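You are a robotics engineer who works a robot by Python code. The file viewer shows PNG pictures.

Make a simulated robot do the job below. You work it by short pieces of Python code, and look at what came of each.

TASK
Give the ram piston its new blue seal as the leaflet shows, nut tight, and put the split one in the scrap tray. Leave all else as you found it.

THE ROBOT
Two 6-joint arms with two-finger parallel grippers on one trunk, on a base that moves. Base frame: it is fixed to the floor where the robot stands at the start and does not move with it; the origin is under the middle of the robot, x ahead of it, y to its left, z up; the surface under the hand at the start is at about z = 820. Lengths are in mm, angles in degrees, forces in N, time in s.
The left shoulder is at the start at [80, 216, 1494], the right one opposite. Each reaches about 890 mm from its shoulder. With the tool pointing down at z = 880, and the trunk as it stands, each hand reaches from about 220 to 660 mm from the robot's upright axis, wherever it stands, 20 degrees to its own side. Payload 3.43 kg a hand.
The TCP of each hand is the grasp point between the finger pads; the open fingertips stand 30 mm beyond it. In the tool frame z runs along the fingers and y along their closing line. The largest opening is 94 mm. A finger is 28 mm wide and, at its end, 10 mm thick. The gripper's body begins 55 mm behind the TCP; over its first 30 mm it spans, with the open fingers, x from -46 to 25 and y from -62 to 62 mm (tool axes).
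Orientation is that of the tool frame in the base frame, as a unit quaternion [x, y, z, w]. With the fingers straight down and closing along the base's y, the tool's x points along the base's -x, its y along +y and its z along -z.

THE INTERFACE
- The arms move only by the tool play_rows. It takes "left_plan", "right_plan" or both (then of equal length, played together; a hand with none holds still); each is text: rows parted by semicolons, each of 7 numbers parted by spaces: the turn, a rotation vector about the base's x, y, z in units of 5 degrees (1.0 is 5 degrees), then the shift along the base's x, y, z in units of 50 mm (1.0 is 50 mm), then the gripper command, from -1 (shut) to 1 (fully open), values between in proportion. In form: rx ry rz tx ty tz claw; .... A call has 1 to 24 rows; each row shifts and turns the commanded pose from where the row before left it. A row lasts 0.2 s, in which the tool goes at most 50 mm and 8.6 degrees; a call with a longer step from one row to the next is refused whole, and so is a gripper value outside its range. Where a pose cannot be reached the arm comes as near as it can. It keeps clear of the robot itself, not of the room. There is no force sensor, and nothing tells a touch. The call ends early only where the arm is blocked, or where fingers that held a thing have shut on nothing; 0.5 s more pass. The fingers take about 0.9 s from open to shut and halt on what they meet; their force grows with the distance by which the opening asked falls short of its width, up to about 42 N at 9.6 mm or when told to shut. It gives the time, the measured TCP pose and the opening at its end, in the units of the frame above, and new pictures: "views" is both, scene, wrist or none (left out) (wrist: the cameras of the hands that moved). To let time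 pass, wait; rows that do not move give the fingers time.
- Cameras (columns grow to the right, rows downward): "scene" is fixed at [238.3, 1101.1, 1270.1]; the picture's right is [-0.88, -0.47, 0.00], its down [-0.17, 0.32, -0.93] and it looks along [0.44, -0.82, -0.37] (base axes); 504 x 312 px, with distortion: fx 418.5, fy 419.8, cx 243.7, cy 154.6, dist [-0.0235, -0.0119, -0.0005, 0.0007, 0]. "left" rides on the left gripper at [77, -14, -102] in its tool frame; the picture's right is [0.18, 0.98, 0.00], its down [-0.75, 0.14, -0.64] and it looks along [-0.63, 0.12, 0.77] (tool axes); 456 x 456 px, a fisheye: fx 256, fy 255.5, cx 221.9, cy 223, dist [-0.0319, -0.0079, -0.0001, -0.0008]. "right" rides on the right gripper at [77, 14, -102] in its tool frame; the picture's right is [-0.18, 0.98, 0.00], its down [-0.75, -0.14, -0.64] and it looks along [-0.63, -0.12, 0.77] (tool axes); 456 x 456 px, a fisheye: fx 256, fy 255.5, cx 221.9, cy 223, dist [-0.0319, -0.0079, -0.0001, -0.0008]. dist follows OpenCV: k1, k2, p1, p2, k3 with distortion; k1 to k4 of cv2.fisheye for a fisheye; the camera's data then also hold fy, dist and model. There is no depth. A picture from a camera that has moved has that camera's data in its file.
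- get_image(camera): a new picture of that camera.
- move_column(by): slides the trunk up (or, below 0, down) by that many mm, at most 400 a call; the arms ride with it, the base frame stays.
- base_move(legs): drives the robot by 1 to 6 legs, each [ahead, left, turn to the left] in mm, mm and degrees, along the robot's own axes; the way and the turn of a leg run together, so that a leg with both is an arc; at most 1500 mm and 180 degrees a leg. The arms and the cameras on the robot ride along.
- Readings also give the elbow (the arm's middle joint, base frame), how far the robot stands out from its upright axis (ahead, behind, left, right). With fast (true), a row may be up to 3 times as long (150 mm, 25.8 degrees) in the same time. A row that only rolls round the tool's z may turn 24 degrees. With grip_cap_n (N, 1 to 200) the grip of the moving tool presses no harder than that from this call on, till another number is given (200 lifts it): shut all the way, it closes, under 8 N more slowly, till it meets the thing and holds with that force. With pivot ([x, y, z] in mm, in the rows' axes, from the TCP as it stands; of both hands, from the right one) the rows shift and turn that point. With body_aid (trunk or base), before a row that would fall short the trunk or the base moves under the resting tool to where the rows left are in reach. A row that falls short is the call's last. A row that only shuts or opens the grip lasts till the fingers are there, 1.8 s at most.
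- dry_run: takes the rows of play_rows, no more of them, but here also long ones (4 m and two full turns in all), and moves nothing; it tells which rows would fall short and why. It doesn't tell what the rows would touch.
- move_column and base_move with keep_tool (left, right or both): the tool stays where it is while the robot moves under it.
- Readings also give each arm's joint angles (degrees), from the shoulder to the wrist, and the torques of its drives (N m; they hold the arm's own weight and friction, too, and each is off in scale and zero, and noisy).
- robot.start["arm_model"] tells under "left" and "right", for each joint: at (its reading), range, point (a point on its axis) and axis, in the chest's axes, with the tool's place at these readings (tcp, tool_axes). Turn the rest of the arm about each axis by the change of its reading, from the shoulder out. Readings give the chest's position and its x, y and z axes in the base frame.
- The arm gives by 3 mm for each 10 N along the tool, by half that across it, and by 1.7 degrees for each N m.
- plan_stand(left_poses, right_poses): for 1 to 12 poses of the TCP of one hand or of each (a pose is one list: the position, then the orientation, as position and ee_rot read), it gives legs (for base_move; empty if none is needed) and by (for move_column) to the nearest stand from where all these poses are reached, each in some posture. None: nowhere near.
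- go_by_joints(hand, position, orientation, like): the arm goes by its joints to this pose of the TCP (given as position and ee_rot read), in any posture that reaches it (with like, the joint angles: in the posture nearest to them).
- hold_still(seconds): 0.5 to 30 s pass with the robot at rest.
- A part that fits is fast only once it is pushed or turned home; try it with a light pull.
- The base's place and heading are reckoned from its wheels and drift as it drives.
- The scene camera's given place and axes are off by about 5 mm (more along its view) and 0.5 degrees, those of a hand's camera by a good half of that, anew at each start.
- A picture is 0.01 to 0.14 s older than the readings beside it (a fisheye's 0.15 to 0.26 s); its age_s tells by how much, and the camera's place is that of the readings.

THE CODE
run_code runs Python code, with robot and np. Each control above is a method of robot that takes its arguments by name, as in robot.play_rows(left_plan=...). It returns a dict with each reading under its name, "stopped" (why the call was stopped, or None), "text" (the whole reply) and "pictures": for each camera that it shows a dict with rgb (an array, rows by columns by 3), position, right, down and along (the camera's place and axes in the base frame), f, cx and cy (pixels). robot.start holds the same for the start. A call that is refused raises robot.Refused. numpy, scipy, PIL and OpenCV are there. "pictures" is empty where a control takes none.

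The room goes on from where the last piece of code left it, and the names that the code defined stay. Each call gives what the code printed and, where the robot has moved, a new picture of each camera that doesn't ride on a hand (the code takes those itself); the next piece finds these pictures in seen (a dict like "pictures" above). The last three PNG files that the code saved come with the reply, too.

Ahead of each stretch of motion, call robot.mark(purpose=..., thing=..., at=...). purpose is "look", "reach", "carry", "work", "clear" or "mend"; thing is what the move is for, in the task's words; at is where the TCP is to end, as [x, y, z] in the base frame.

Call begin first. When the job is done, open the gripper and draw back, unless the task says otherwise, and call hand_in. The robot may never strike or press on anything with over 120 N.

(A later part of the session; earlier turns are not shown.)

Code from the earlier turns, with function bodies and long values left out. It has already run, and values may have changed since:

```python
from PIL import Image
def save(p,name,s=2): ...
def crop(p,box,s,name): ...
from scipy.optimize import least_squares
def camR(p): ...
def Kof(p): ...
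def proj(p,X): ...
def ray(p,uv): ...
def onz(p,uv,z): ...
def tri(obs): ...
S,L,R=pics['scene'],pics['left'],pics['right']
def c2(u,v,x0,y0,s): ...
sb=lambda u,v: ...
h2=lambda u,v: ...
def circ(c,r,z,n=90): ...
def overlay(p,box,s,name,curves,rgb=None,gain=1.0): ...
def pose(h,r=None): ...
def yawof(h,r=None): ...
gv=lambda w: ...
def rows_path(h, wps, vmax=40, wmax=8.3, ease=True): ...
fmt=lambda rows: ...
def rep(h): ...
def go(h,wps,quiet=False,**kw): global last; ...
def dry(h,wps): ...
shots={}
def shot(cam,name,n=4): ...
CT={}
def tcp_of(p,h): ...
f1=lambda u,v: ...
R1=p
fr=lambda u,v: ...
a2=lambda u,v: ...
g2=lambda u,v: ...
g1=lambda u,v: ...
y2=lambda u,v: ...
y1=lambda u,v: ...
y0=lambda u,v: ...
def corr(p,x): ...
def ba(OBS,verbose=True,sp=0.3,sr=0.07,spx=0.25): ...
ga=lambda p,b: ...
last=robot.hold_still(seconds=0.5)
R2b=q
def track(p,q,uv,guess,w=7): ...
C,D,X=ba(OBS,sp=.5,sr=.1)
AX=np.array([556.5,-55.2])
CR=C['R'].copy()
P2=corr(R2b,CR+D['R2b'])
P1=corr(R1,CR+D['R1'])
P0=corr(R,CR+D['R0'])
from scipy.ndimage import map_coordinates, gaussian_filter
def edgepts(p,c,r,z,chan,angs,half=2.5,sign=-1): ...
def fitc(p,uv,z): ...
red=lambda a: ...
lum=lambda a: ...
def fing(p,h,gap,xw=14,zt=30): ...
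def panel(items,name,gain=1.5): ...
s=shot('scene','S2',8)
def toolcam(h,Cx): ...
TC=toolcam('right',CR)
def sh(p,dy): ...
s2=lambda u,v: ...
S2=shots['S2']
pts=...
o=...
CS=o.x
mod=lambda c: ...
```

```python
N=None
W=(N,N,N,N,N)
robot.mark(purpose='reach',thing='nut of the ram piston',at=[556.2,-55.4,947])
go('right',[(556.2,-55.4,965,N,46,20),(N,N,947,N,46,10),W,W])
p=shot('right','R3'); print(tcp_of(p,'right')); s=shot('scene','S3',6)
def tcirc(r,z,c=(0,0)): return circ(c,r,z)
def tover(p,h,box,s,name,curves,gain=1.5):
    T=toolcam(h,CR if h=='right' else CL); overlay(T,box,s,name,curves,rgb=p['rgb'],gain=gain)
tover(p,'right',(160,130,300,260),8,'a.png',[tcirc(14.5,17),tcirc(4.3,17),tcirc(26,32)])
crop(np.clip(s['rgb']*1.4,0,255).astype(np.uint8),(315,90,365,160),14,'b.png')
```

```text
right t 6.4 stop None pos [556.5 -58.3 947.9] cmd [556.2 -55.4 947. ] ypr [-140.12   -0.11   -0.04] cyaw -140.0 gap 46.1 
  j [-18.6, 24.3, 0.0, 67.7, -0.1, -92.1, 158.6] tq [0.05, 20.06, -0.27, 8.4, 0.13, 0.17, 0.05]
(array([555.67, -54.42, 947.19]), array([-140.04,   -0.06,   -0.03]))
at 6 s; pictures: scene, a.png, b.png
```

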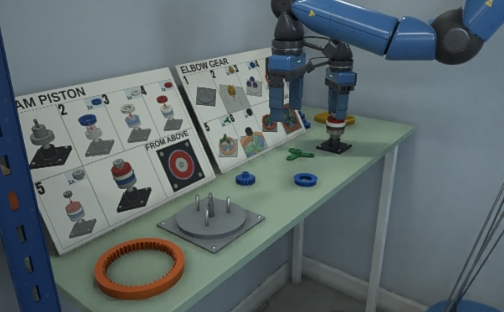

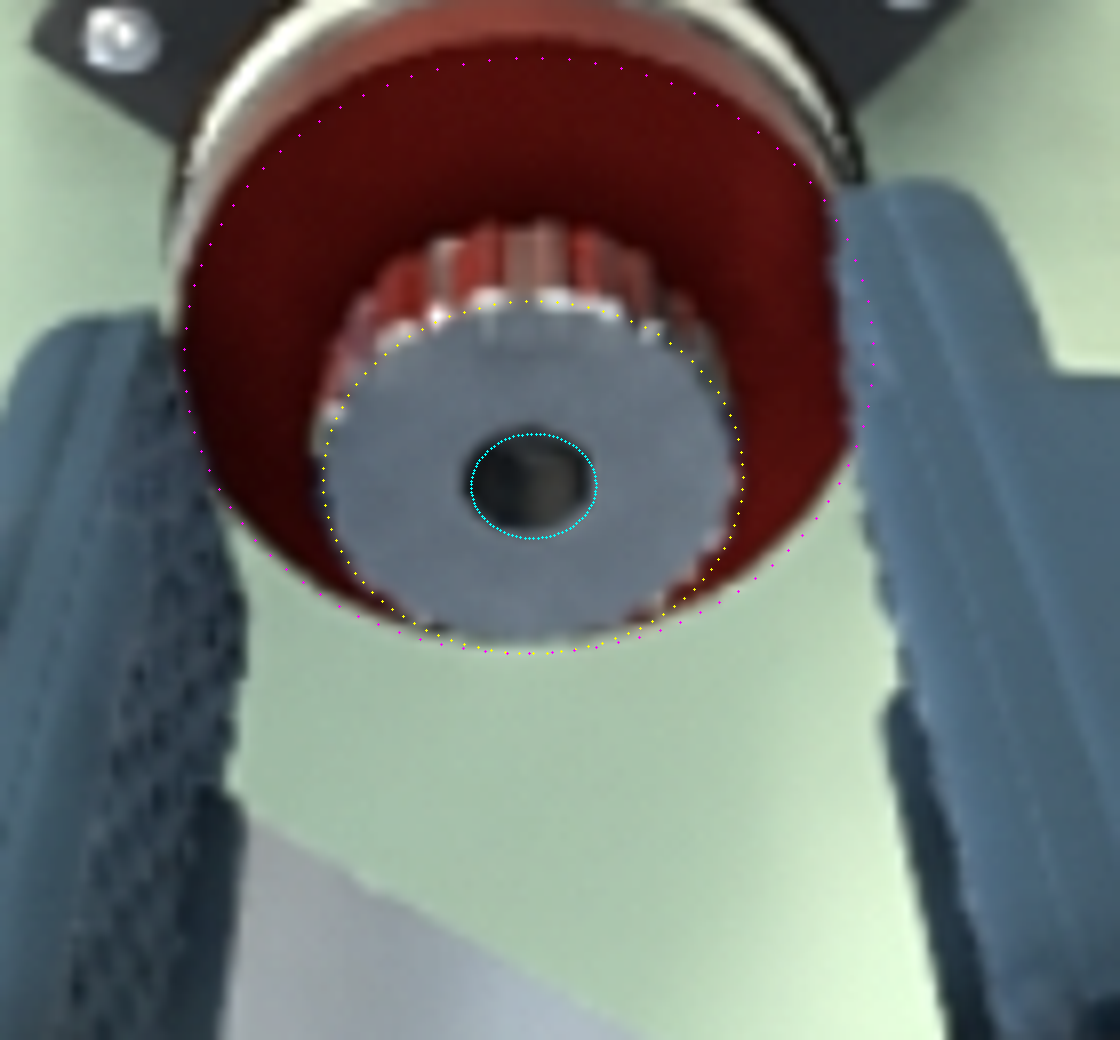

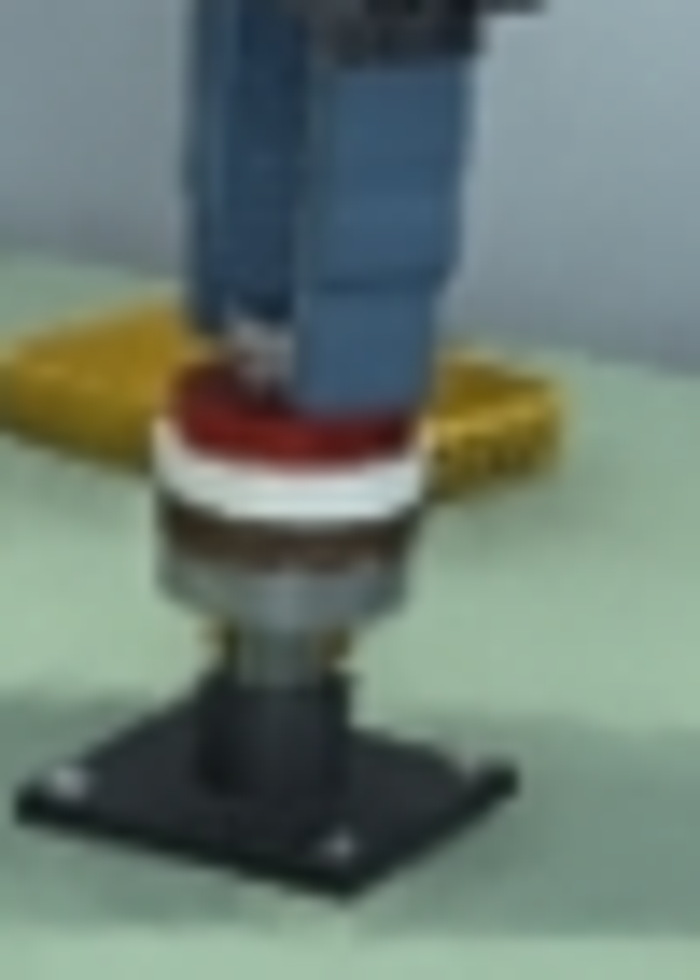

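```python
robot.mark(purpose='work',thing='nut: unscrew it',at=[556.2,-55.4,949])
go('right',[(N,N,N,N,0)])
p=shot('right','R4'); print(tcp_of(p,'right'))
go('right',[(N,N,N,-120,0,40,7),(N,N,N,-50,0,40,14),W,W])
q=shot('right','R5'); print(tcp_of(q,'right'))
tover(p,'right',(160,130,300,260),7,'a.png',[tcirc(14.5,17),tcirc(4.3,17),tcirc(26,32)])
tover(q,'right',(160,130,300,260),7,'b.png',[tcirc(14.5,17),tcirc(4.3,17),tcirc(26,32)])
```

```text
right t 8.0 stop None pos [557.  -58.3 947.9] cmd [556.2 -55.4 947. ] ypr [-140.12   -0.22   -0.08] cyaw -140.0 gap 27.0 
  j [-18.6, 24.4, 0.0, 67.5, -0.1, -92.1, 158.6] tq [0.33, 21.04, -0.41, 9.39, 0.14, 0.2, 0.01]
(array([555.72, -55.6 , 946.79]), array([-140.15,   -0.22,    0.  ]))
right t 10.1 stop None pos [555.3 -56.1 948. ] cmd [556.2 -55.4 947. ] ypr [-49.9   -0.31   0.14] cyaw -50.0 gap 27.0 
  j [-18.6, 24.1, 0.0, 68.1, -0.2, -91.9, 68.5] tq [-0.56, 21.39, -0.35, 9.71, 0.53, -0.19, -0.05]
(array([557.26, -54.66, 948.55]), array([-49.89,  -0.23,   0.24]))
at 10 s; pictures: scene, a.png, b.png
```

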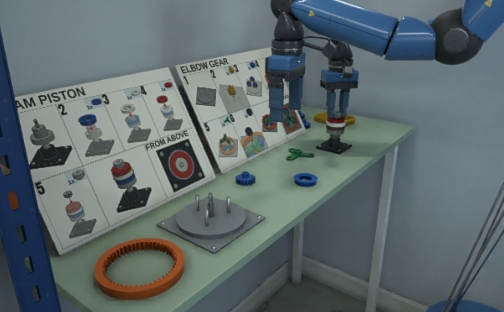

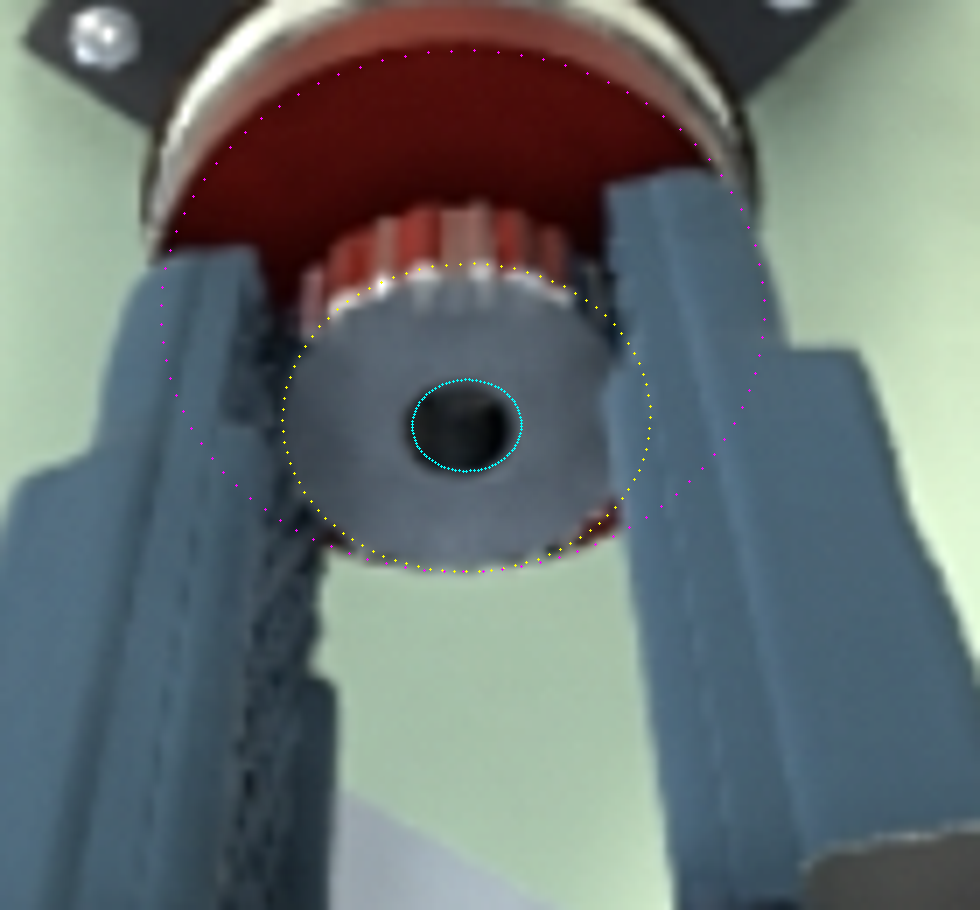

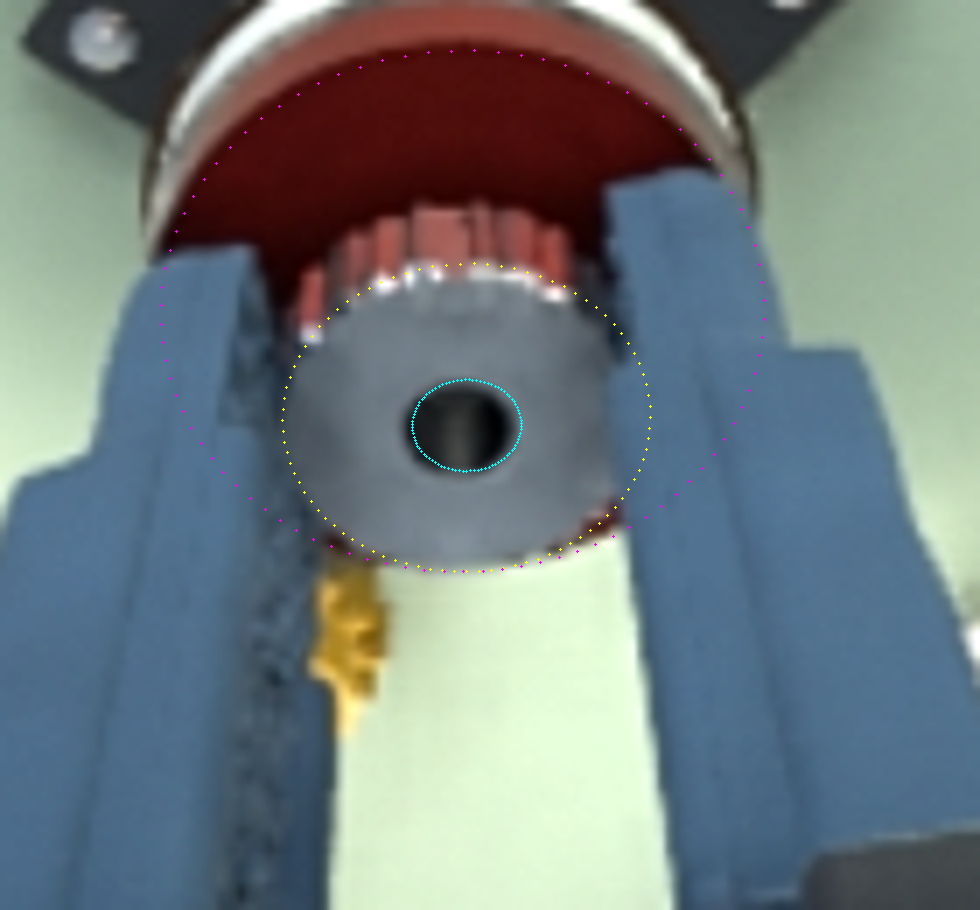

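```python
robot.mark(purpose='work',thing='nut: unscrew it',at=[556.2,-55.4,950])
go('right',[(N,N,947.7,-42,0),(N,N,N,58,0,40,17),(N,N,948.7,66,0),(N,N,N,172,0,40,18),(N,N,950,180,0),W,W])
q=shot('right','R6'); print(tcp_of(q,'right')); print(last['text'])
tover(q,'right',(160,130,300,260),7,'b.png',[tcirc(14.5,17),tcirc(4.3,17),tcirc(26,32)]); save(q,'a.png')
```

```text
right t 13.6 stop None pos [554.7 -55.3 948.2] cmd [556.2 -55.4 950. ] ypr [-180.     -0.46   -0.11] cyaw 180.0 gap 26.9 
  j [-18.5, 24.4, 0.0, 67.7, 0.1, -92.5, -161.5] tq [1.21, 26.24, -0.35, 12.49, -0.49, 0.32, -0.03]
(array([555.91, -54.92, 947.89]), array([179.95,  -0.4 ,   0.16]))
clock: 13.6
left_position: [581.1, 264.1, 1032.0]
left_ee_rot: [0.0, 1.0, 0.0, -0.001]
left_finger_gap: 94.2
left_joint angles: [5.5, 25.3, 0.0, 81.4, 0.0, -106.8, -5.5]
left_joint torques: [0.85, 16.66, -0.05, 6.89, 0.07, -0.12, -0.02]
left_elbow: [264.5, 232.8, 1180.3]
right_position: [554.7, -55.3, 948.2]
right_ee_rot: [1.0, 0.0, -0.004, -0.001]
right_finger_gap: 26.9
right_joint angles: [-18.5, 24.4, 0.0, 67.7, 0.1, -92.5, -161.5]
right_joint torques: [1.21, 26.24, -0.35, 12.49, -0.49, 0.32, -0.03]
right_elbow: [254.9, -154.6, 1180.9]
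right joints allow a turn about the tool's z of: [330.0, -10.0]
trunk travel left (down, up): [-826.0, 14.0]
robot x, y, heading: [2.8, -0.5, 0.2]
stands out: [661.0, 332.0, 326.0, 304.0]
chest position: [1.6, 0.8, 1494.4]
chest axes: [[1.0, 0.0001, -0.0009], [-0.0001, 1.0, -0.0003], [0.0009, 0.0003, 1.0]]
at 14 s; pictures: scene, b.png, a.png
```

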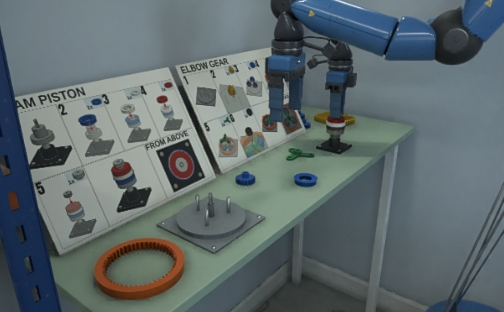

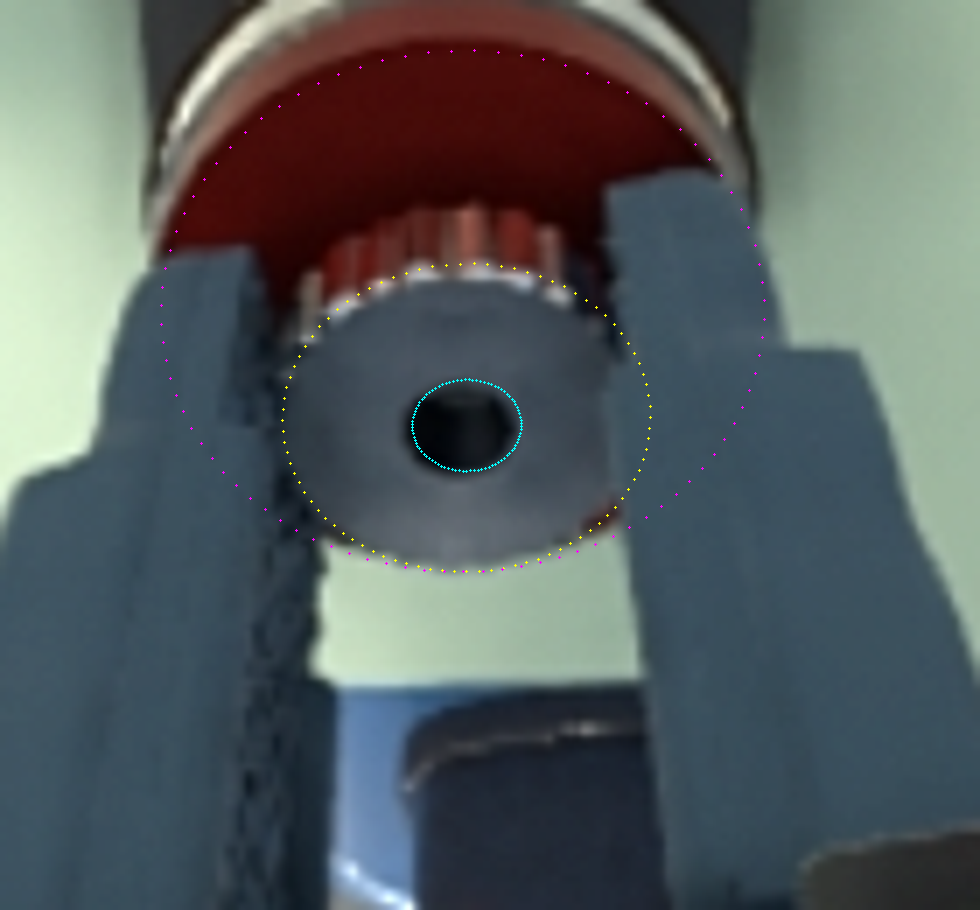

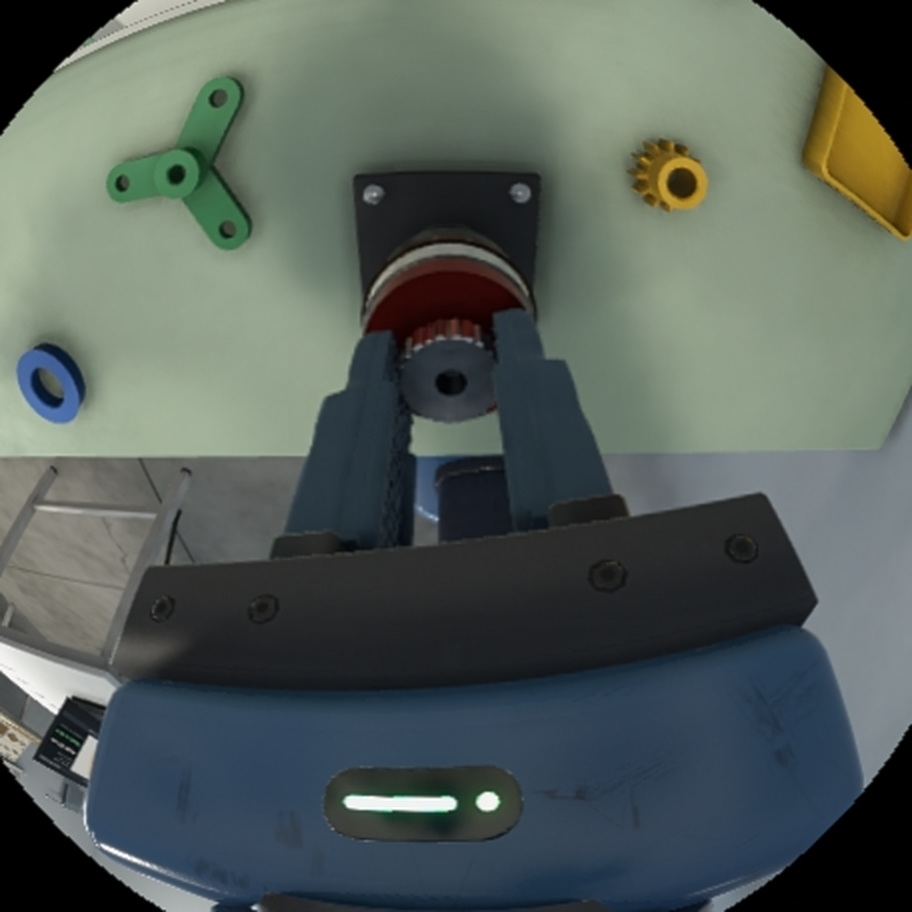

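```python
robot.mark(purpose='work',thing='nut: unscrew it, second stroke',at=[556.2,-55.4,951])
go('right',[(N,N,948,N,42),(N,N,N,N,42),(N,N,N,-140,42,40,23),(N,N,N,N,0)])
p=shot('right','R7')
go('right',[(N,N,950.5,-132,0),(N,N,N,20,0,40,19),W])
q=shot('right','R8'); print(tcp_of(q,'right'))
tover(p,'right',(160,130,300,260),5,'a.png',[tcirc(14.5,17),tcirc(4.3,17),tcirc(26,32)])
tover(q,'right',(160,130,300,260),5,'b.png',[tcirc(14.5,17),tcirc(4.3,17),tcirc(26,32)])
```

```text
right t 18.3 stop None pos [556.9 -56.  950.3] cmd [556.2 -55.4 948. ] ypr [-140.23   -0.22   -0.08] cyaw -140.0 gap 27.3 
  j [-18.5, 24.7, 0.0, 67.6, 0.1, -92.5, 158.8] tq [0.23, 18.19, -0.15, 7.14, 0.02, -0.29, 0.03]
right t 20.5 stop None pos [554.7 -56.4 950.2] cmd [556.2 -55.4 950.5] ypr [19.92  0.13 -0.09] cyaw 20.0 gap 27.3 
  j [-18.7, 24.3, 0.0, 68.3, -0.3, -92.7, -1.3] tq [-0.95, 23.02, -0.43, 10.89, 0.47, 0.49, 0.0]
(array([554.88, -55.86, 951.13]), array([19.92,  0.09, -0.2 ]))
at 21 s; pictures: scene, a.png, b.png
```

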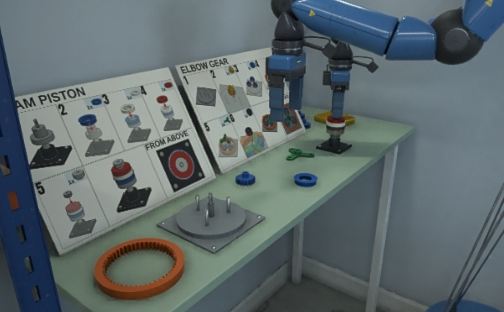

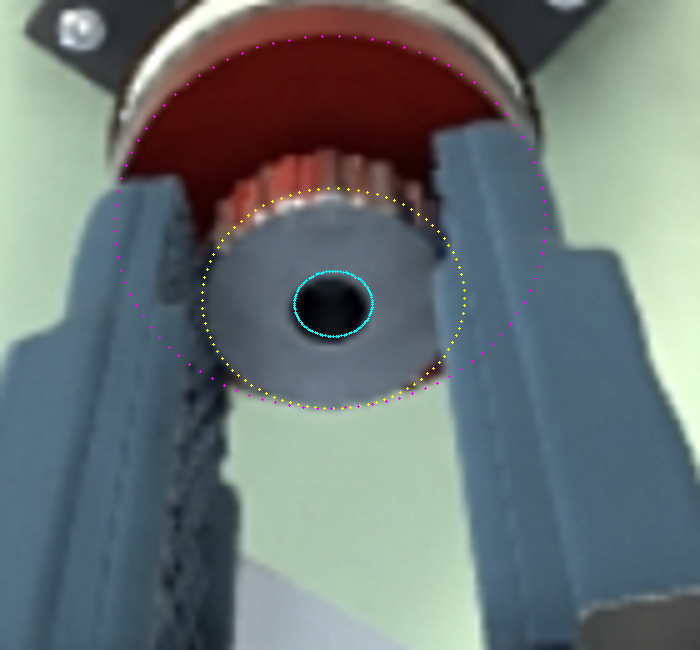

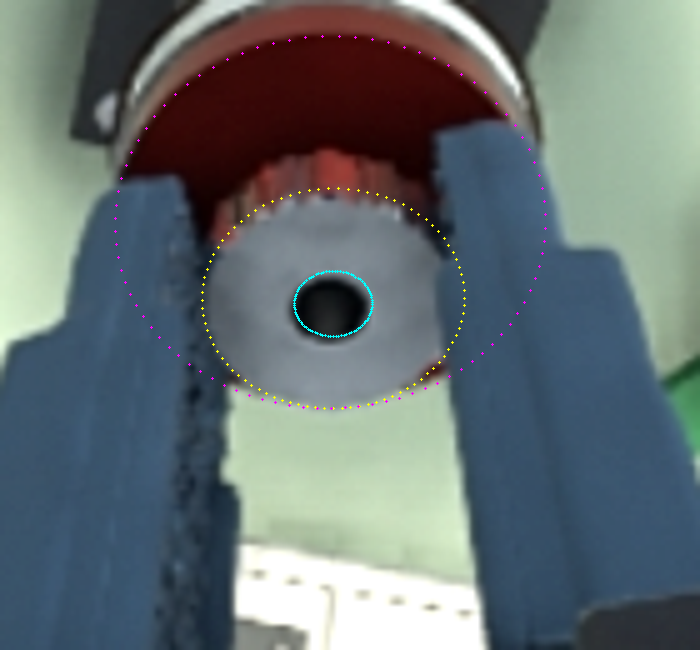

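```python
robot.mark(purpose='work',thing='nut: unscrew it, second stroke',at=[556.2,-55.4,952])
go('right',[(N,N,951.5,28,0),(N,N,N,172,0,40,18),(N,N,952.3,180,0),W,W])
q=shot('right','R9'); print(tcp_of(q,'right'))
tover(q,'right',(160,130,300,260),5,'b.png',[tcirc(14.5,17),tcirc(4.3,17),tcirc(26,32)])
s=shot('scene','S9',6);crop(np.clip(s['rgb']*1.4,0,255).astype(np.uint8),(315,90,365,160),14,'a.png')
```

```text
right t 23.0 stop None pos [557.7 -56.2 951. ] cmd [556.2 -55.4 952.3] ypr [-180.    0.    0.] cyaw 180.0 gap 27.3 
  j [-18.6, 24.4, 0.0, 68.3, -0.1, -92.7, -161.5] tq [-0.6, 20.64, -0.19, 9.95, 0.48, -0.22, 0.04]
(array([558.01, -54.83, 951.03]), array([179.95,  -0.06,   0.17]))
at 23 s; pictures: scene, b.png, a.png
```

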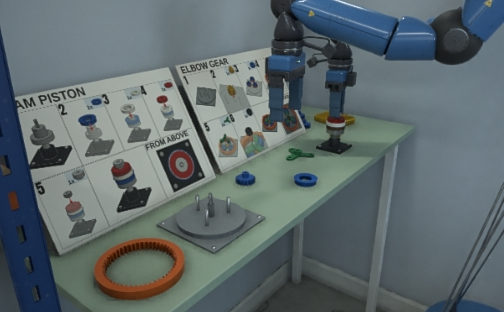

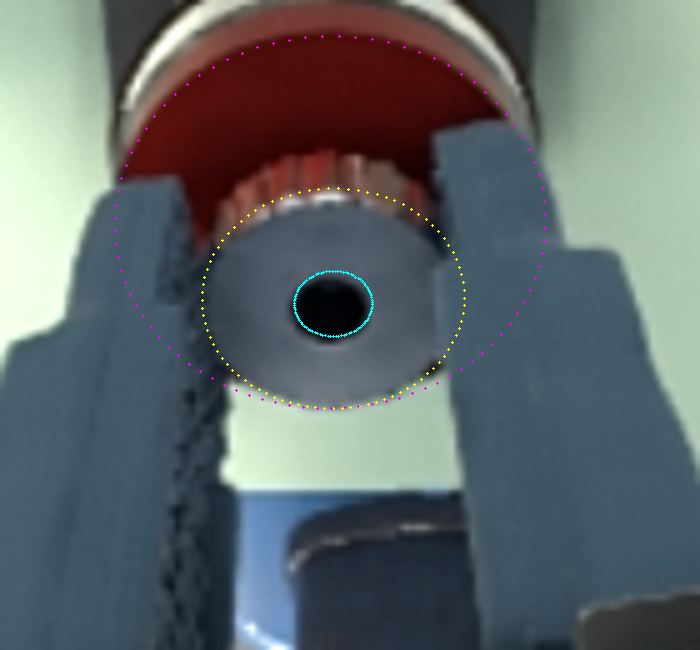

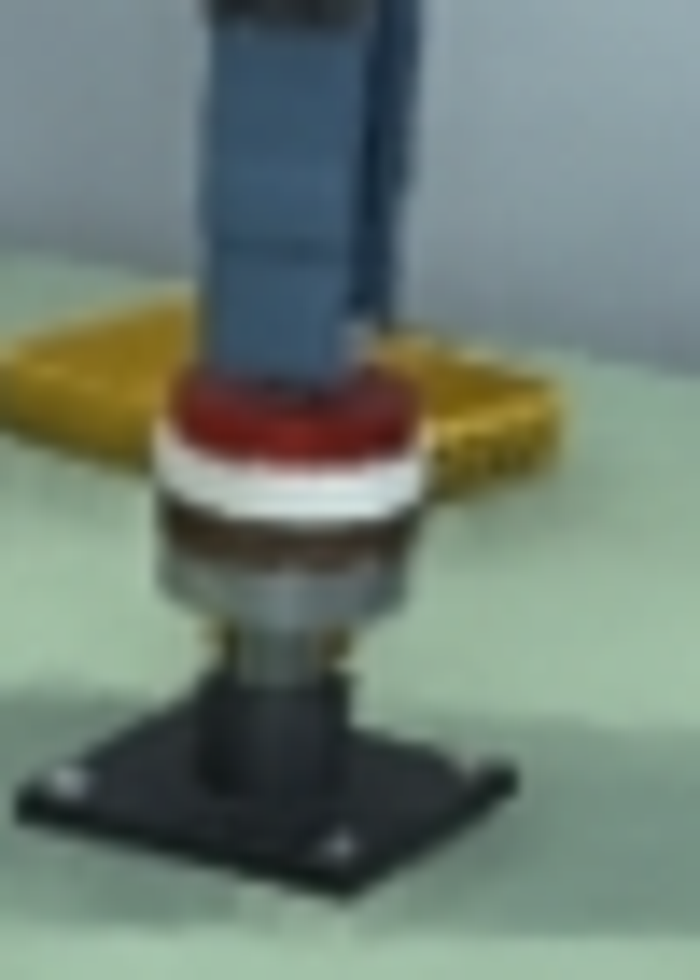

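```python
robot.mark(purpose='work',thing='nut: lift it off the stud',at=[556.2,-55.4,956])
go('right',[(N,N,955.5,N,0),W,W])
q=shot('right','R10'); print(tcp_of(q,'right'))
tover(q,'right',(160,130,300,260),5,'b.png',[tcirc(14.5,17),tcirc(4.3,17),tcirc(26,32)])
```

```text
right t 23.7 stop None pos [557.7 -56.2 951. ] cmd [556.2 -55.4 955.5] ypr [-180.    0.    0.] cyaw 180.0 gap 27.3 
  j [-18.6, 24.3, 0.0, 68.6, -0.1, -92.8, -161.4] tq [-0.29, 24.63, -0.16, 11.78, 0.46, -0.54, 0.0]
(array([558.01, -54.81, 951.04]), array([179.93,  -0.06,   0.17]))
at 24 s; pictures: scene, b.png
```

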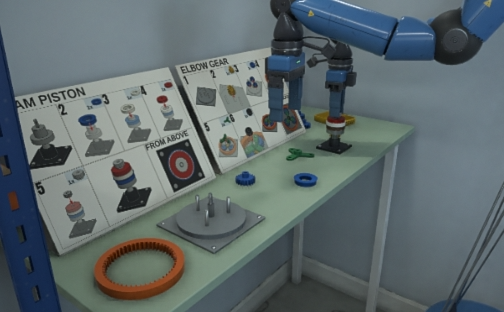

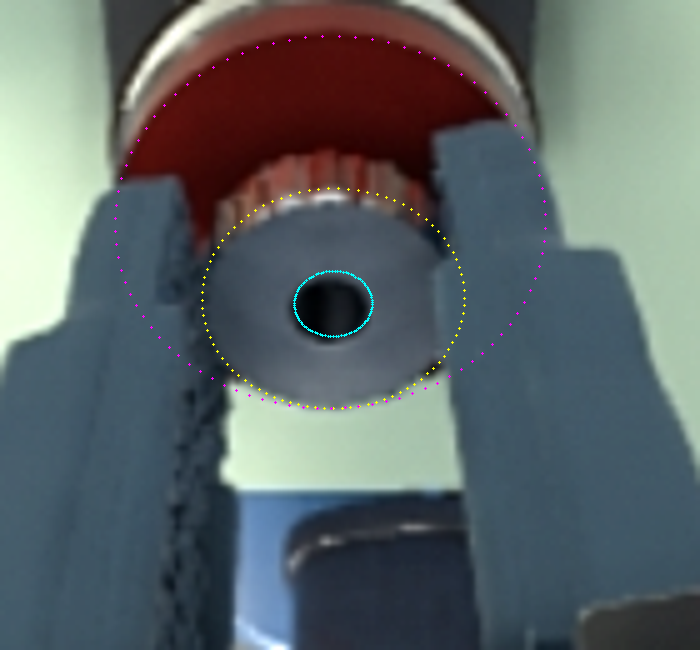

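```python
TC=toolcam('right',CR)
def wt(p,T=None): q=dict(T or TC); q['rgb']=p['rgb']; return q
def edgepts(p,c,r,z,chan,angs,half=2.5,sign=-1):
    img=gaussian_filter(chan(p['rgb'].astype(float)),0.5); out=[]; n=101
    for a in np.radians(angs):
        rr=np.linspace(r-half,r+half,n); P=np.c_[c[0]+rr*np.cos(a),c[1]+rr*np.sin(a),np.full(n,z)]
        uv=proj(p,P); v=map_coordinates(img,[uv[:,1],uv[:,0]],order=3,prefilter=False); g=np.gradient(v)
        g=np.abs(g) if sign==0 else g*sign
        i=np.argmax(g)
        if 2<i<n-3: out.append(uv[i])
    return np.array(out)
import matplotlib; matplotlib.use('Agg'); import matplotlib.pyplot as plt
plt.figure(figsize=(12,7))
for n in ['R3','R4','R5','R6','R7','R8','R9','R10']:
    q=wt(shots[n]); uv=edgepts(q,(0,-.3),4.4,17,lum,np.arange(0,360,10),1.5,1); h=fitc(q,uv,17)
    uv=edgepts(q,(0,-.3),28,53,lum,np.arange(-20,45,3),2.0,-1); P=onz(q,uv,53); w=np.mean(np.hypot(P[:,0],P[:,1]+.3))
    uv=edgepts(q,(0,-.3),26,32,lum,np.arange(-20,45,3),1.5,1); P=onz(q,uv,32); r_=np.mean(np.hypot(P[:,0],P[:,1]+.3))
    print(n,h[0],'white %.2f red %.2f'%(w,r_),'diff %.2f %.2f'%(w-h[0][0],r_-h[0][0]))
panel([(shots[n],(195,115,255,220),5) for n in ['R4','R6','R7','R9','R10']],'a.png')
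```

```text
Traceback (most recent call last):
  File "code25", line 13, in <module>
    import matplotlib; matplotlib.use('Agg'); import matplotlib.pyplot as plt
    ^^^^^^^^^^^^^^^^^
ModuleNotFoundError: No module named 'matplotlib'
at 24 s; pictures: none, as the robot has not moved
```

```python
def nutrise(n):
    q=wt(shots[n]); uv=edgepts(q,(0,-.3),4.4,17,lum,np.arange(0,360,10),1.5,1); h=fitc(q,uv,17)
    uv=edgepts(q,(0,-.3),28,53,lum,np.arange(-20,45,3),2.0,-1); P=onz(q,uv,53); w=np.mean(np.hypot(P[:,0],P[:,1]+.3))
    uv=edgepts(q,(0,-.3),26,32,lum,np.arange(-20,45,3),1.5,1); P=onz(q,uv,32); r_=np.mean(np.hypot(P[:,0],P[:,1]+.3))
    print(n,h[0],'white %.2f red %.2f'%(w,r_),'diff %.2f %.2f'%(w-h[0][0],r_-h[0][0]))
for n in ['R3','R4','R5','R6','R7','R8','R9','R10']: nutrise(n)
panel([(shots[n],(195,115,255,220),5) for n in ['R4','R6','R7','R9','R10']],'a.png')
```

```text
R3 [ 0.63 -0.3   4.35] white 28.97 red 27.33 diff 28.33 26.70
R4 [-0.17 -0.79  4.28] white 28.37 red 26.84 diff 28.54 27.01
R5 [-0.25 -0.79  4.29] white 28.46 red 26.83 diff 28.71 27.09
R6 [-0.28 -0.67  4.28] white 28.73 red 27.09 diff 29.01 27.37
R7 [-0.75 -0.59  4.25] white 27.68 red 26.25 diff 28.44 27.01
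R8 [-0.74 -0.58  4.25] white 27.75 red 26.38 diff 28.49 27.12
R9 [-0.72 -0.57  4.23] white 27.96 red 26.63 diff 28.68 27.35
R10 [-0.78 -0.54  4.25] white 27.97 red 26.63 diff 28.75 27.41
at 24 s; pictures: a.png
```

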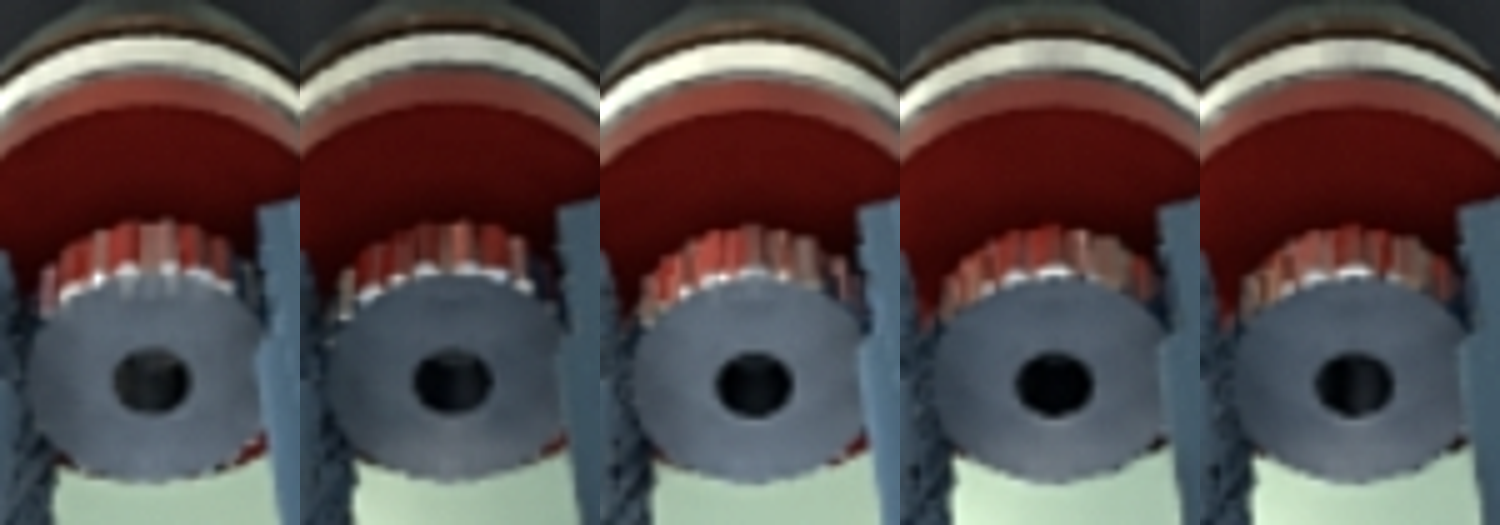

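```python
robot.mark(purpose='work',thing='nut: unscrew it, third stroke',at=[556.2,-55.4,953])
go('right',[(N,N,949.5,N,42),(N,N,N,N,42),(N,N,N,-140,42,40,23),(N,N,N,N,0)])
p=shot('right','R11'); print(tcp_of(p,'right')); nutrise('R11')
go('right',[(N,N,953,-132,0),(N,N,N,0,0,40,19),W,W])
q=shot('right','R12'); print(tcp_of(q,'right')); nutrise('R12')
panel([(shots[n],(175,115,275,220),5) for n in ['R10','R11','R12']],'a.png')
```

```text
right t 28.2 stop None pos [555.7 -55.5 951.6] cmd [556.2 -55.4 949.5] ypr [-140.01   -0.28   -0.23] cyaw -140.0 gap 27.0 
  j [-18.5, 24.5, 0.0, 67.9, 0.1, -92.7, 158.4] tq [0.05, 19.14, -0.59, 8.89, -0.01, 0.34, 0.01]
(array([556.37, -55.75, 949.63]), array([-140.07,   -0.13,   -0.18]))
R11 [ 0.54 -0.51  4.25] white 29.30 red 27.35 diff 28.76 26.81
right t 30.3 stop None pos [556.  -56.3 950.7] cmd [556.2 -55.4 953. ] ypr [-0.11 -0.11 -0.11] cyaw 0.0 gap 27.0 
  j [-18.6, 24.4, 0.0, 68.3, -0.1, -92.6, 18.7] tq [0.58, 26.15, -0.42, 12.04, 0.05, 0.47, -0.02]
(array([556.04, -55.25, 950.18]), array([-0.08, -0.03, -0.13]))
Traceback (most recent call last):
  File "code27", line 6, in <module>
    q=shot('right','R12'); print(tcp_of(q,'right')); nutrise('R12')
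                                                     ~~~~~~~^^^^^^^
  File "code26", line 5, in nutrise
    uv=edgepts(q,(0,-.3),26,32,lum,np.arange(-20,45,3),1.5,1); P=onz(q,uv,32); r_=np.mean(np.hypot(P[:,0],P[:,1]+.3))
                                                                 ~~~^^^^^^^^^
  File "code3", line 27, in onz
    d=ray(p,uv); t=(z-p['position'][2])/d[:,2]; return p['position']+d*t[:,None]
  File "code3", line 20, in ray
    x=(uv[:,0]-p['cx'])/p['f']; y=(uv[:,1]-p['cy'])/p['fy']; td=np.hypot(x,y); th=td.copy(); k=p['dist']
       ~~^^^^^
IndexError: index 0 is out of bounds for axis 1 with size 0
at 30 s; pictures: scene
```

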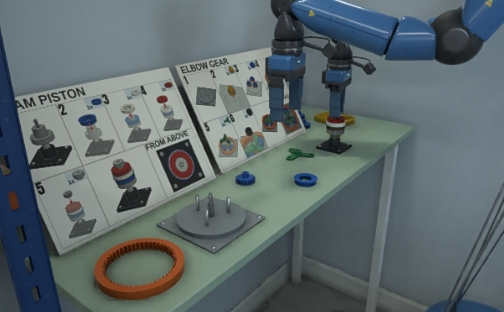

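```python
def nutrise(n):
    q=wt(shots[n]); uv=edgepts(q,(0,-.3),4.4,17,lum,np.arange(0,360,10),2,1); h=fitc(q,uv,17)
    uv=edgepts(q,(0,-.3),29.5,53,lum,np.arange(-20,45,3),3.0,-1); P=onz(q,uv,53); w=np.mean(np.hypot(P[:,0],P[:,1]+.3))
    print(n,h[0],'white %.2f'%w,'diff %.2f'%(w-h[0][0]))
nutrise('R12')
robot.mark(purpose='work',thing='nut: unscrew it, third stroke',at=[556.2,-55.4,953])
go('right',[(N,N,N,180,0,40,20),W,W])
q=shot('right','R13'); print(tcp_of(q,'right'))
panel([(shots[n],(175,115,275,220),4) for n in ['R10','R11','R12','R13']],'a.png'); nutrise('R13')
```

```text
R12 [ 0.59 -0.58  4.24] white 29.42 diff 28.83
right t 32.6 stop None pos [555.7 -55.9 952.6] cmd [556.2 -55.4 953. ] ypr [179.89  -0.34   0.  ] cyaw 180.0 gap 27.0 
  j [-18.5, 24.5, 0.0, 68.3, 0.1, -93.0, -161.3] tq [0.27, 24.1, -0.16, 11.35, 0.2, 0.68, 0.01]
(array([557.26, -54.72, 951.37]), array([179.84,  -0.27,  -0.04]))
R13 [ 0.53 -0.57  4.22] white 29.57 diff 29.05
at 33 s; pictures: scene, a.png
```

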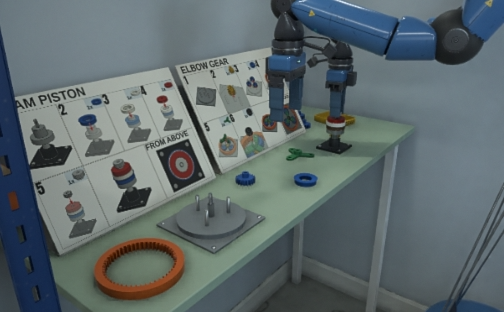

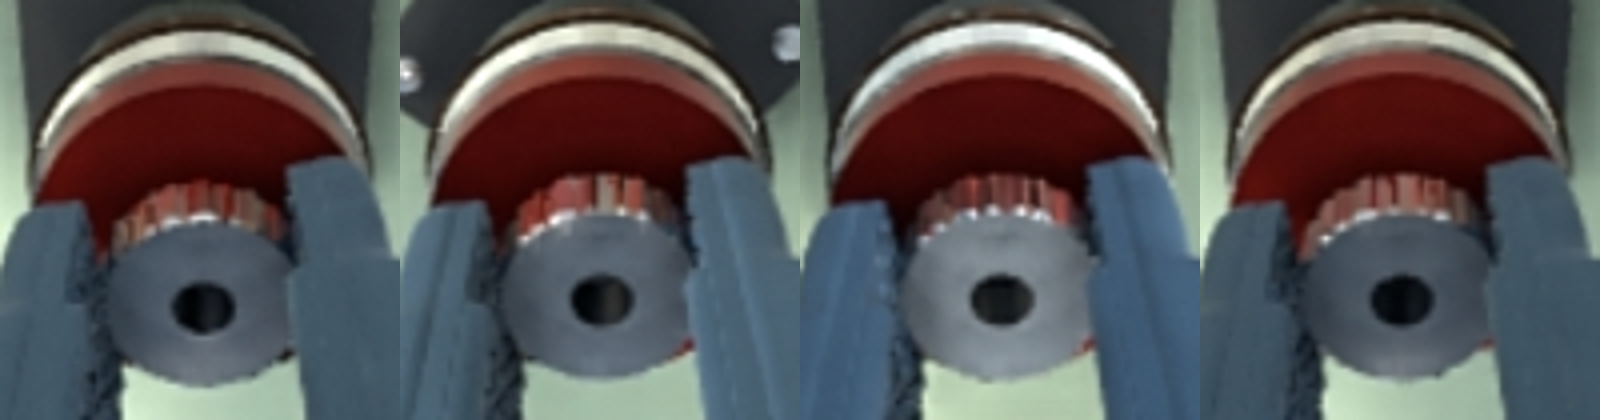

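```python
robot.mark(purpose='work',thing='nut: unscrew it, fourth stroke',at=[556.2,-55.4,954])
go('right',[(N,N,950.2,N,42),(N,N,N,N,42),(N,N,N,-140,42,40,23),(N,N,N,N,0)])
p=shot('right','R14'); print(tcp_of(p,'right')); nutrise('R14')
s=shot('scene','S14',6)
go('right',[(N,N,954,-132,0),(N,N,N,20,0,40,20),W,W])
q=shot('right','R15'); print(tcp_of(q,'right'))
panel([(shots[n],(175,115,275,220),5) for n in ['R11','R14','R15']],'a.png'); panel([(shots[n],(315,90,365,160),12) for n in ['S3','S14']],'b.png'); nutrise('R15')
```

```text
right t 37.2 stop None pos [555.7 -56.  949.9] cmd [556.2 -55.4 950.2] ypr [-140.27   -0.4     0.1 ] cyaw -140.0 gap 26.9 
  j [-18.7, 24.6, 0.0, 67.8, -0.2, -92.7, 159.0] tq [-0.29, 20.62, -0.45, 9.09, 0.02, 0.17, 0.05]
(array([557.66, -54.68, 950.82]), array([-140.44,   -0.27,    0.19]))
R14 [-1.33 -0.76  4.32] white 28.45 diff 29.78
right t 39.5 stop None pos [556.2 -56.2 952.5] cmd [556.2 -55.4 954. ] ypr [20.04  0.36 -0.05] cyaw 20.0 gap 26.8 
  j [-18.6, 24.4, 0.0, 68.3, 0.0, -92.9, -1.4] tq [0.98, 28.62, -0.13, 14.66, 0.01, 0.8, -0.04]
(array([556.53, -56.04, 951.43]), array([19.92,  0.36, -0.03]))
R15 [-1.17 -0.75  4.3 ] white 28.42 diff 29.59
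at 40 s; pictures: scene, a.png, b.png
```

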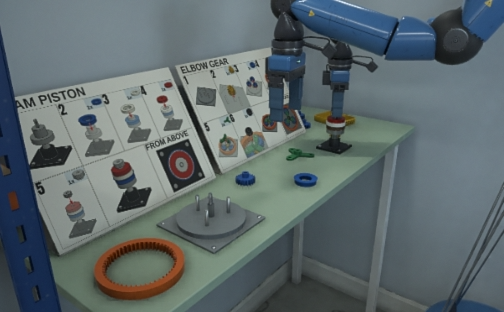

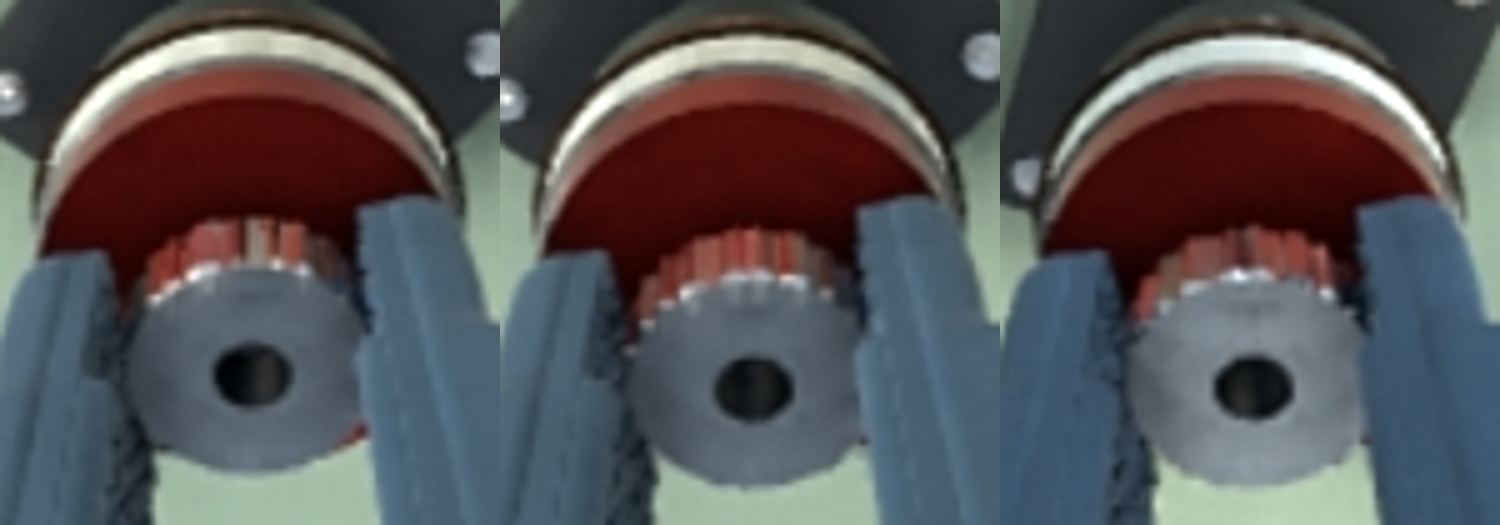

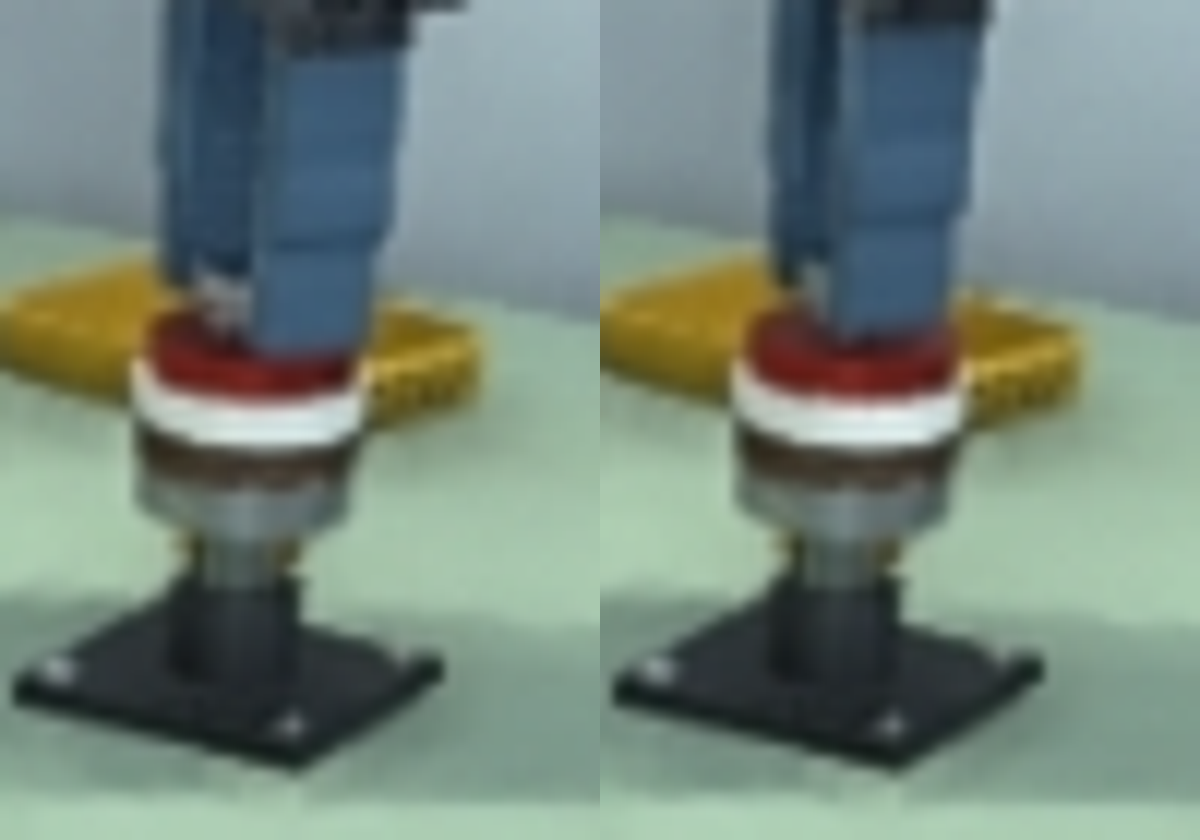

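```python
robot.mark(purpose='work',thing='nut: unscrew it, fourth stroke',at=[556.2,-55.4,954])
go('right',[(N,N,N,180,0,40,20),W,W])
q=shot('right','R16'); print(tcp_of(q,'right'))
panel([(shots[n],(175,115,275,220),4) for n in ['R6','R10','R13','R16']],'a.png'); nutrise('R16')
```

```text
right t 41.6 stop None pos [555.  -56.1 951.7] cmd [556.2 -55.4 954. ] ypr [179.89  -0.11   0.  ] cyaw 180.0 gap 26.8 
  j [-18.6, 24.4, 0.0, 68.5, -0.1, -92.9, -161.4] tq [0.54, 28.27, -0.22, 13.23, -0.11, 0.51, -0.02]
(array([558.14, -55.3 , 952.62]), array([179.95,  -0.04,   0.15]))
R16 [-1.14 -0.65  4.32] white 28.73 diff 29.87
at 42 s; pictures: scene, a.png
```

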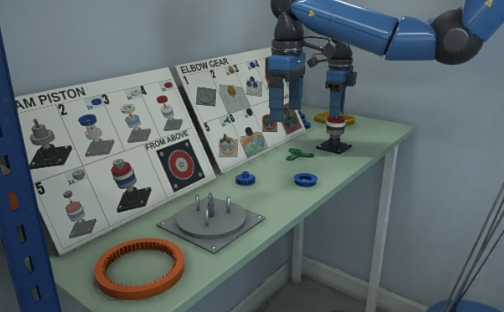

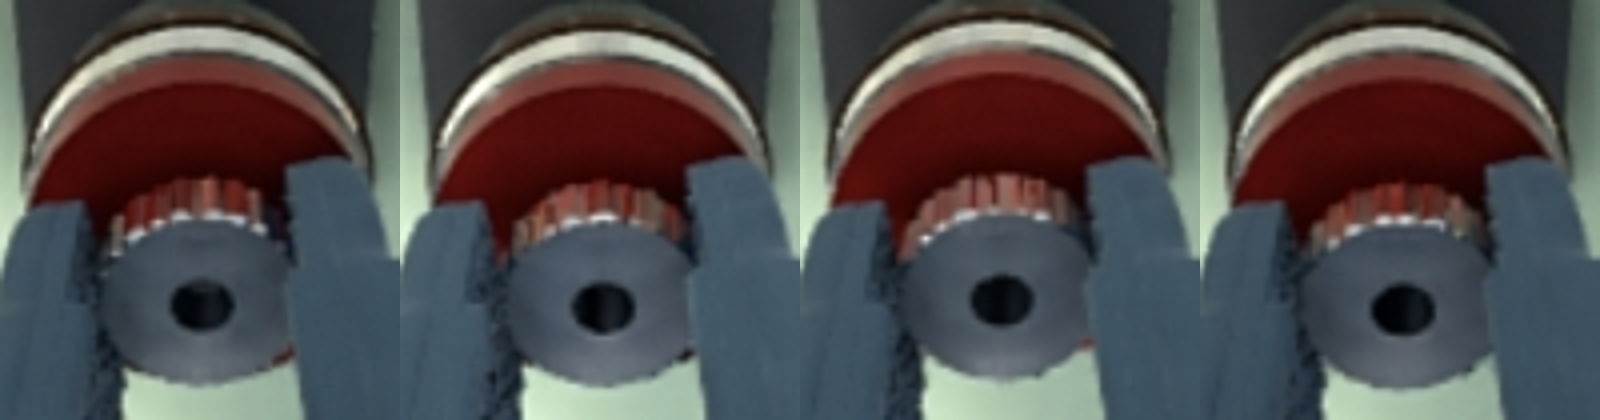

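```python
def unstroke(k):
    z=947+1.1*(k-1)
    robot.mark(purpose='work',thing='nut: unscrew it, next stroke',at=[556.2,-55.4,z+4])
    go('right',[(N,N,z,N,42),(N,N,N,N,42),(N,N,N,-140,42,40,23),(N,N,N,N,0)],quiet=True)
    t0=last['right_joint torques']; print('grip',last['right_position'],last['right_finger_gap'],t0)
    go('right',[(N,N,z+4,-132,0),(N,N,N,180,0,40,21),W,W])
    q=shot('right','Ru%d'%k); print(tcp_of(q,'right'))
    return last['right_joint torques'][1]
for k in (5,6):
    t=unstroke(k)
    if t<22.5 or last['stopped']: break
panel([(shots[n],(175,105,275,220),4) for n in ['R6','R16']+['Ru%d'%i for i in range(5,k+1)]],'a.png')
s=shot('scene','Su',6); panel([(shots[n],(315,90,365,160),12) for n in ['S9','Su']],'b.png')
for i in range(5,k+1): nutrise('Ru%d'%i)
```

```text
grip [556.9, -53.8, 952.7] 27.3 [0.44, 19.74, -0.27, 8.61, -0.16, -0.3, 0.0]
right t 49.8 stop None pos [555.8 -56.2 956.3] cmd [556.2 -55.4 955.4] ypr [179.77   0.     0.11] cyaw 180.0 gap 27.3 
  j [-18.6, 24.4, 0.0, 68.9, -0.1, -93.4, -161.2] tq [0.25, 20.09, -0.36, 8.69, 0.07, 0.17, 0.02]
(array([557.78, -54.81, 954.88]), array([179.78,   0.07,   0.12]))
Ru5 [-2.03 -0.65  4.3 ] white 29.73 diff 31.76
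at 50 s; pictures: scene, a.png, b.png
```

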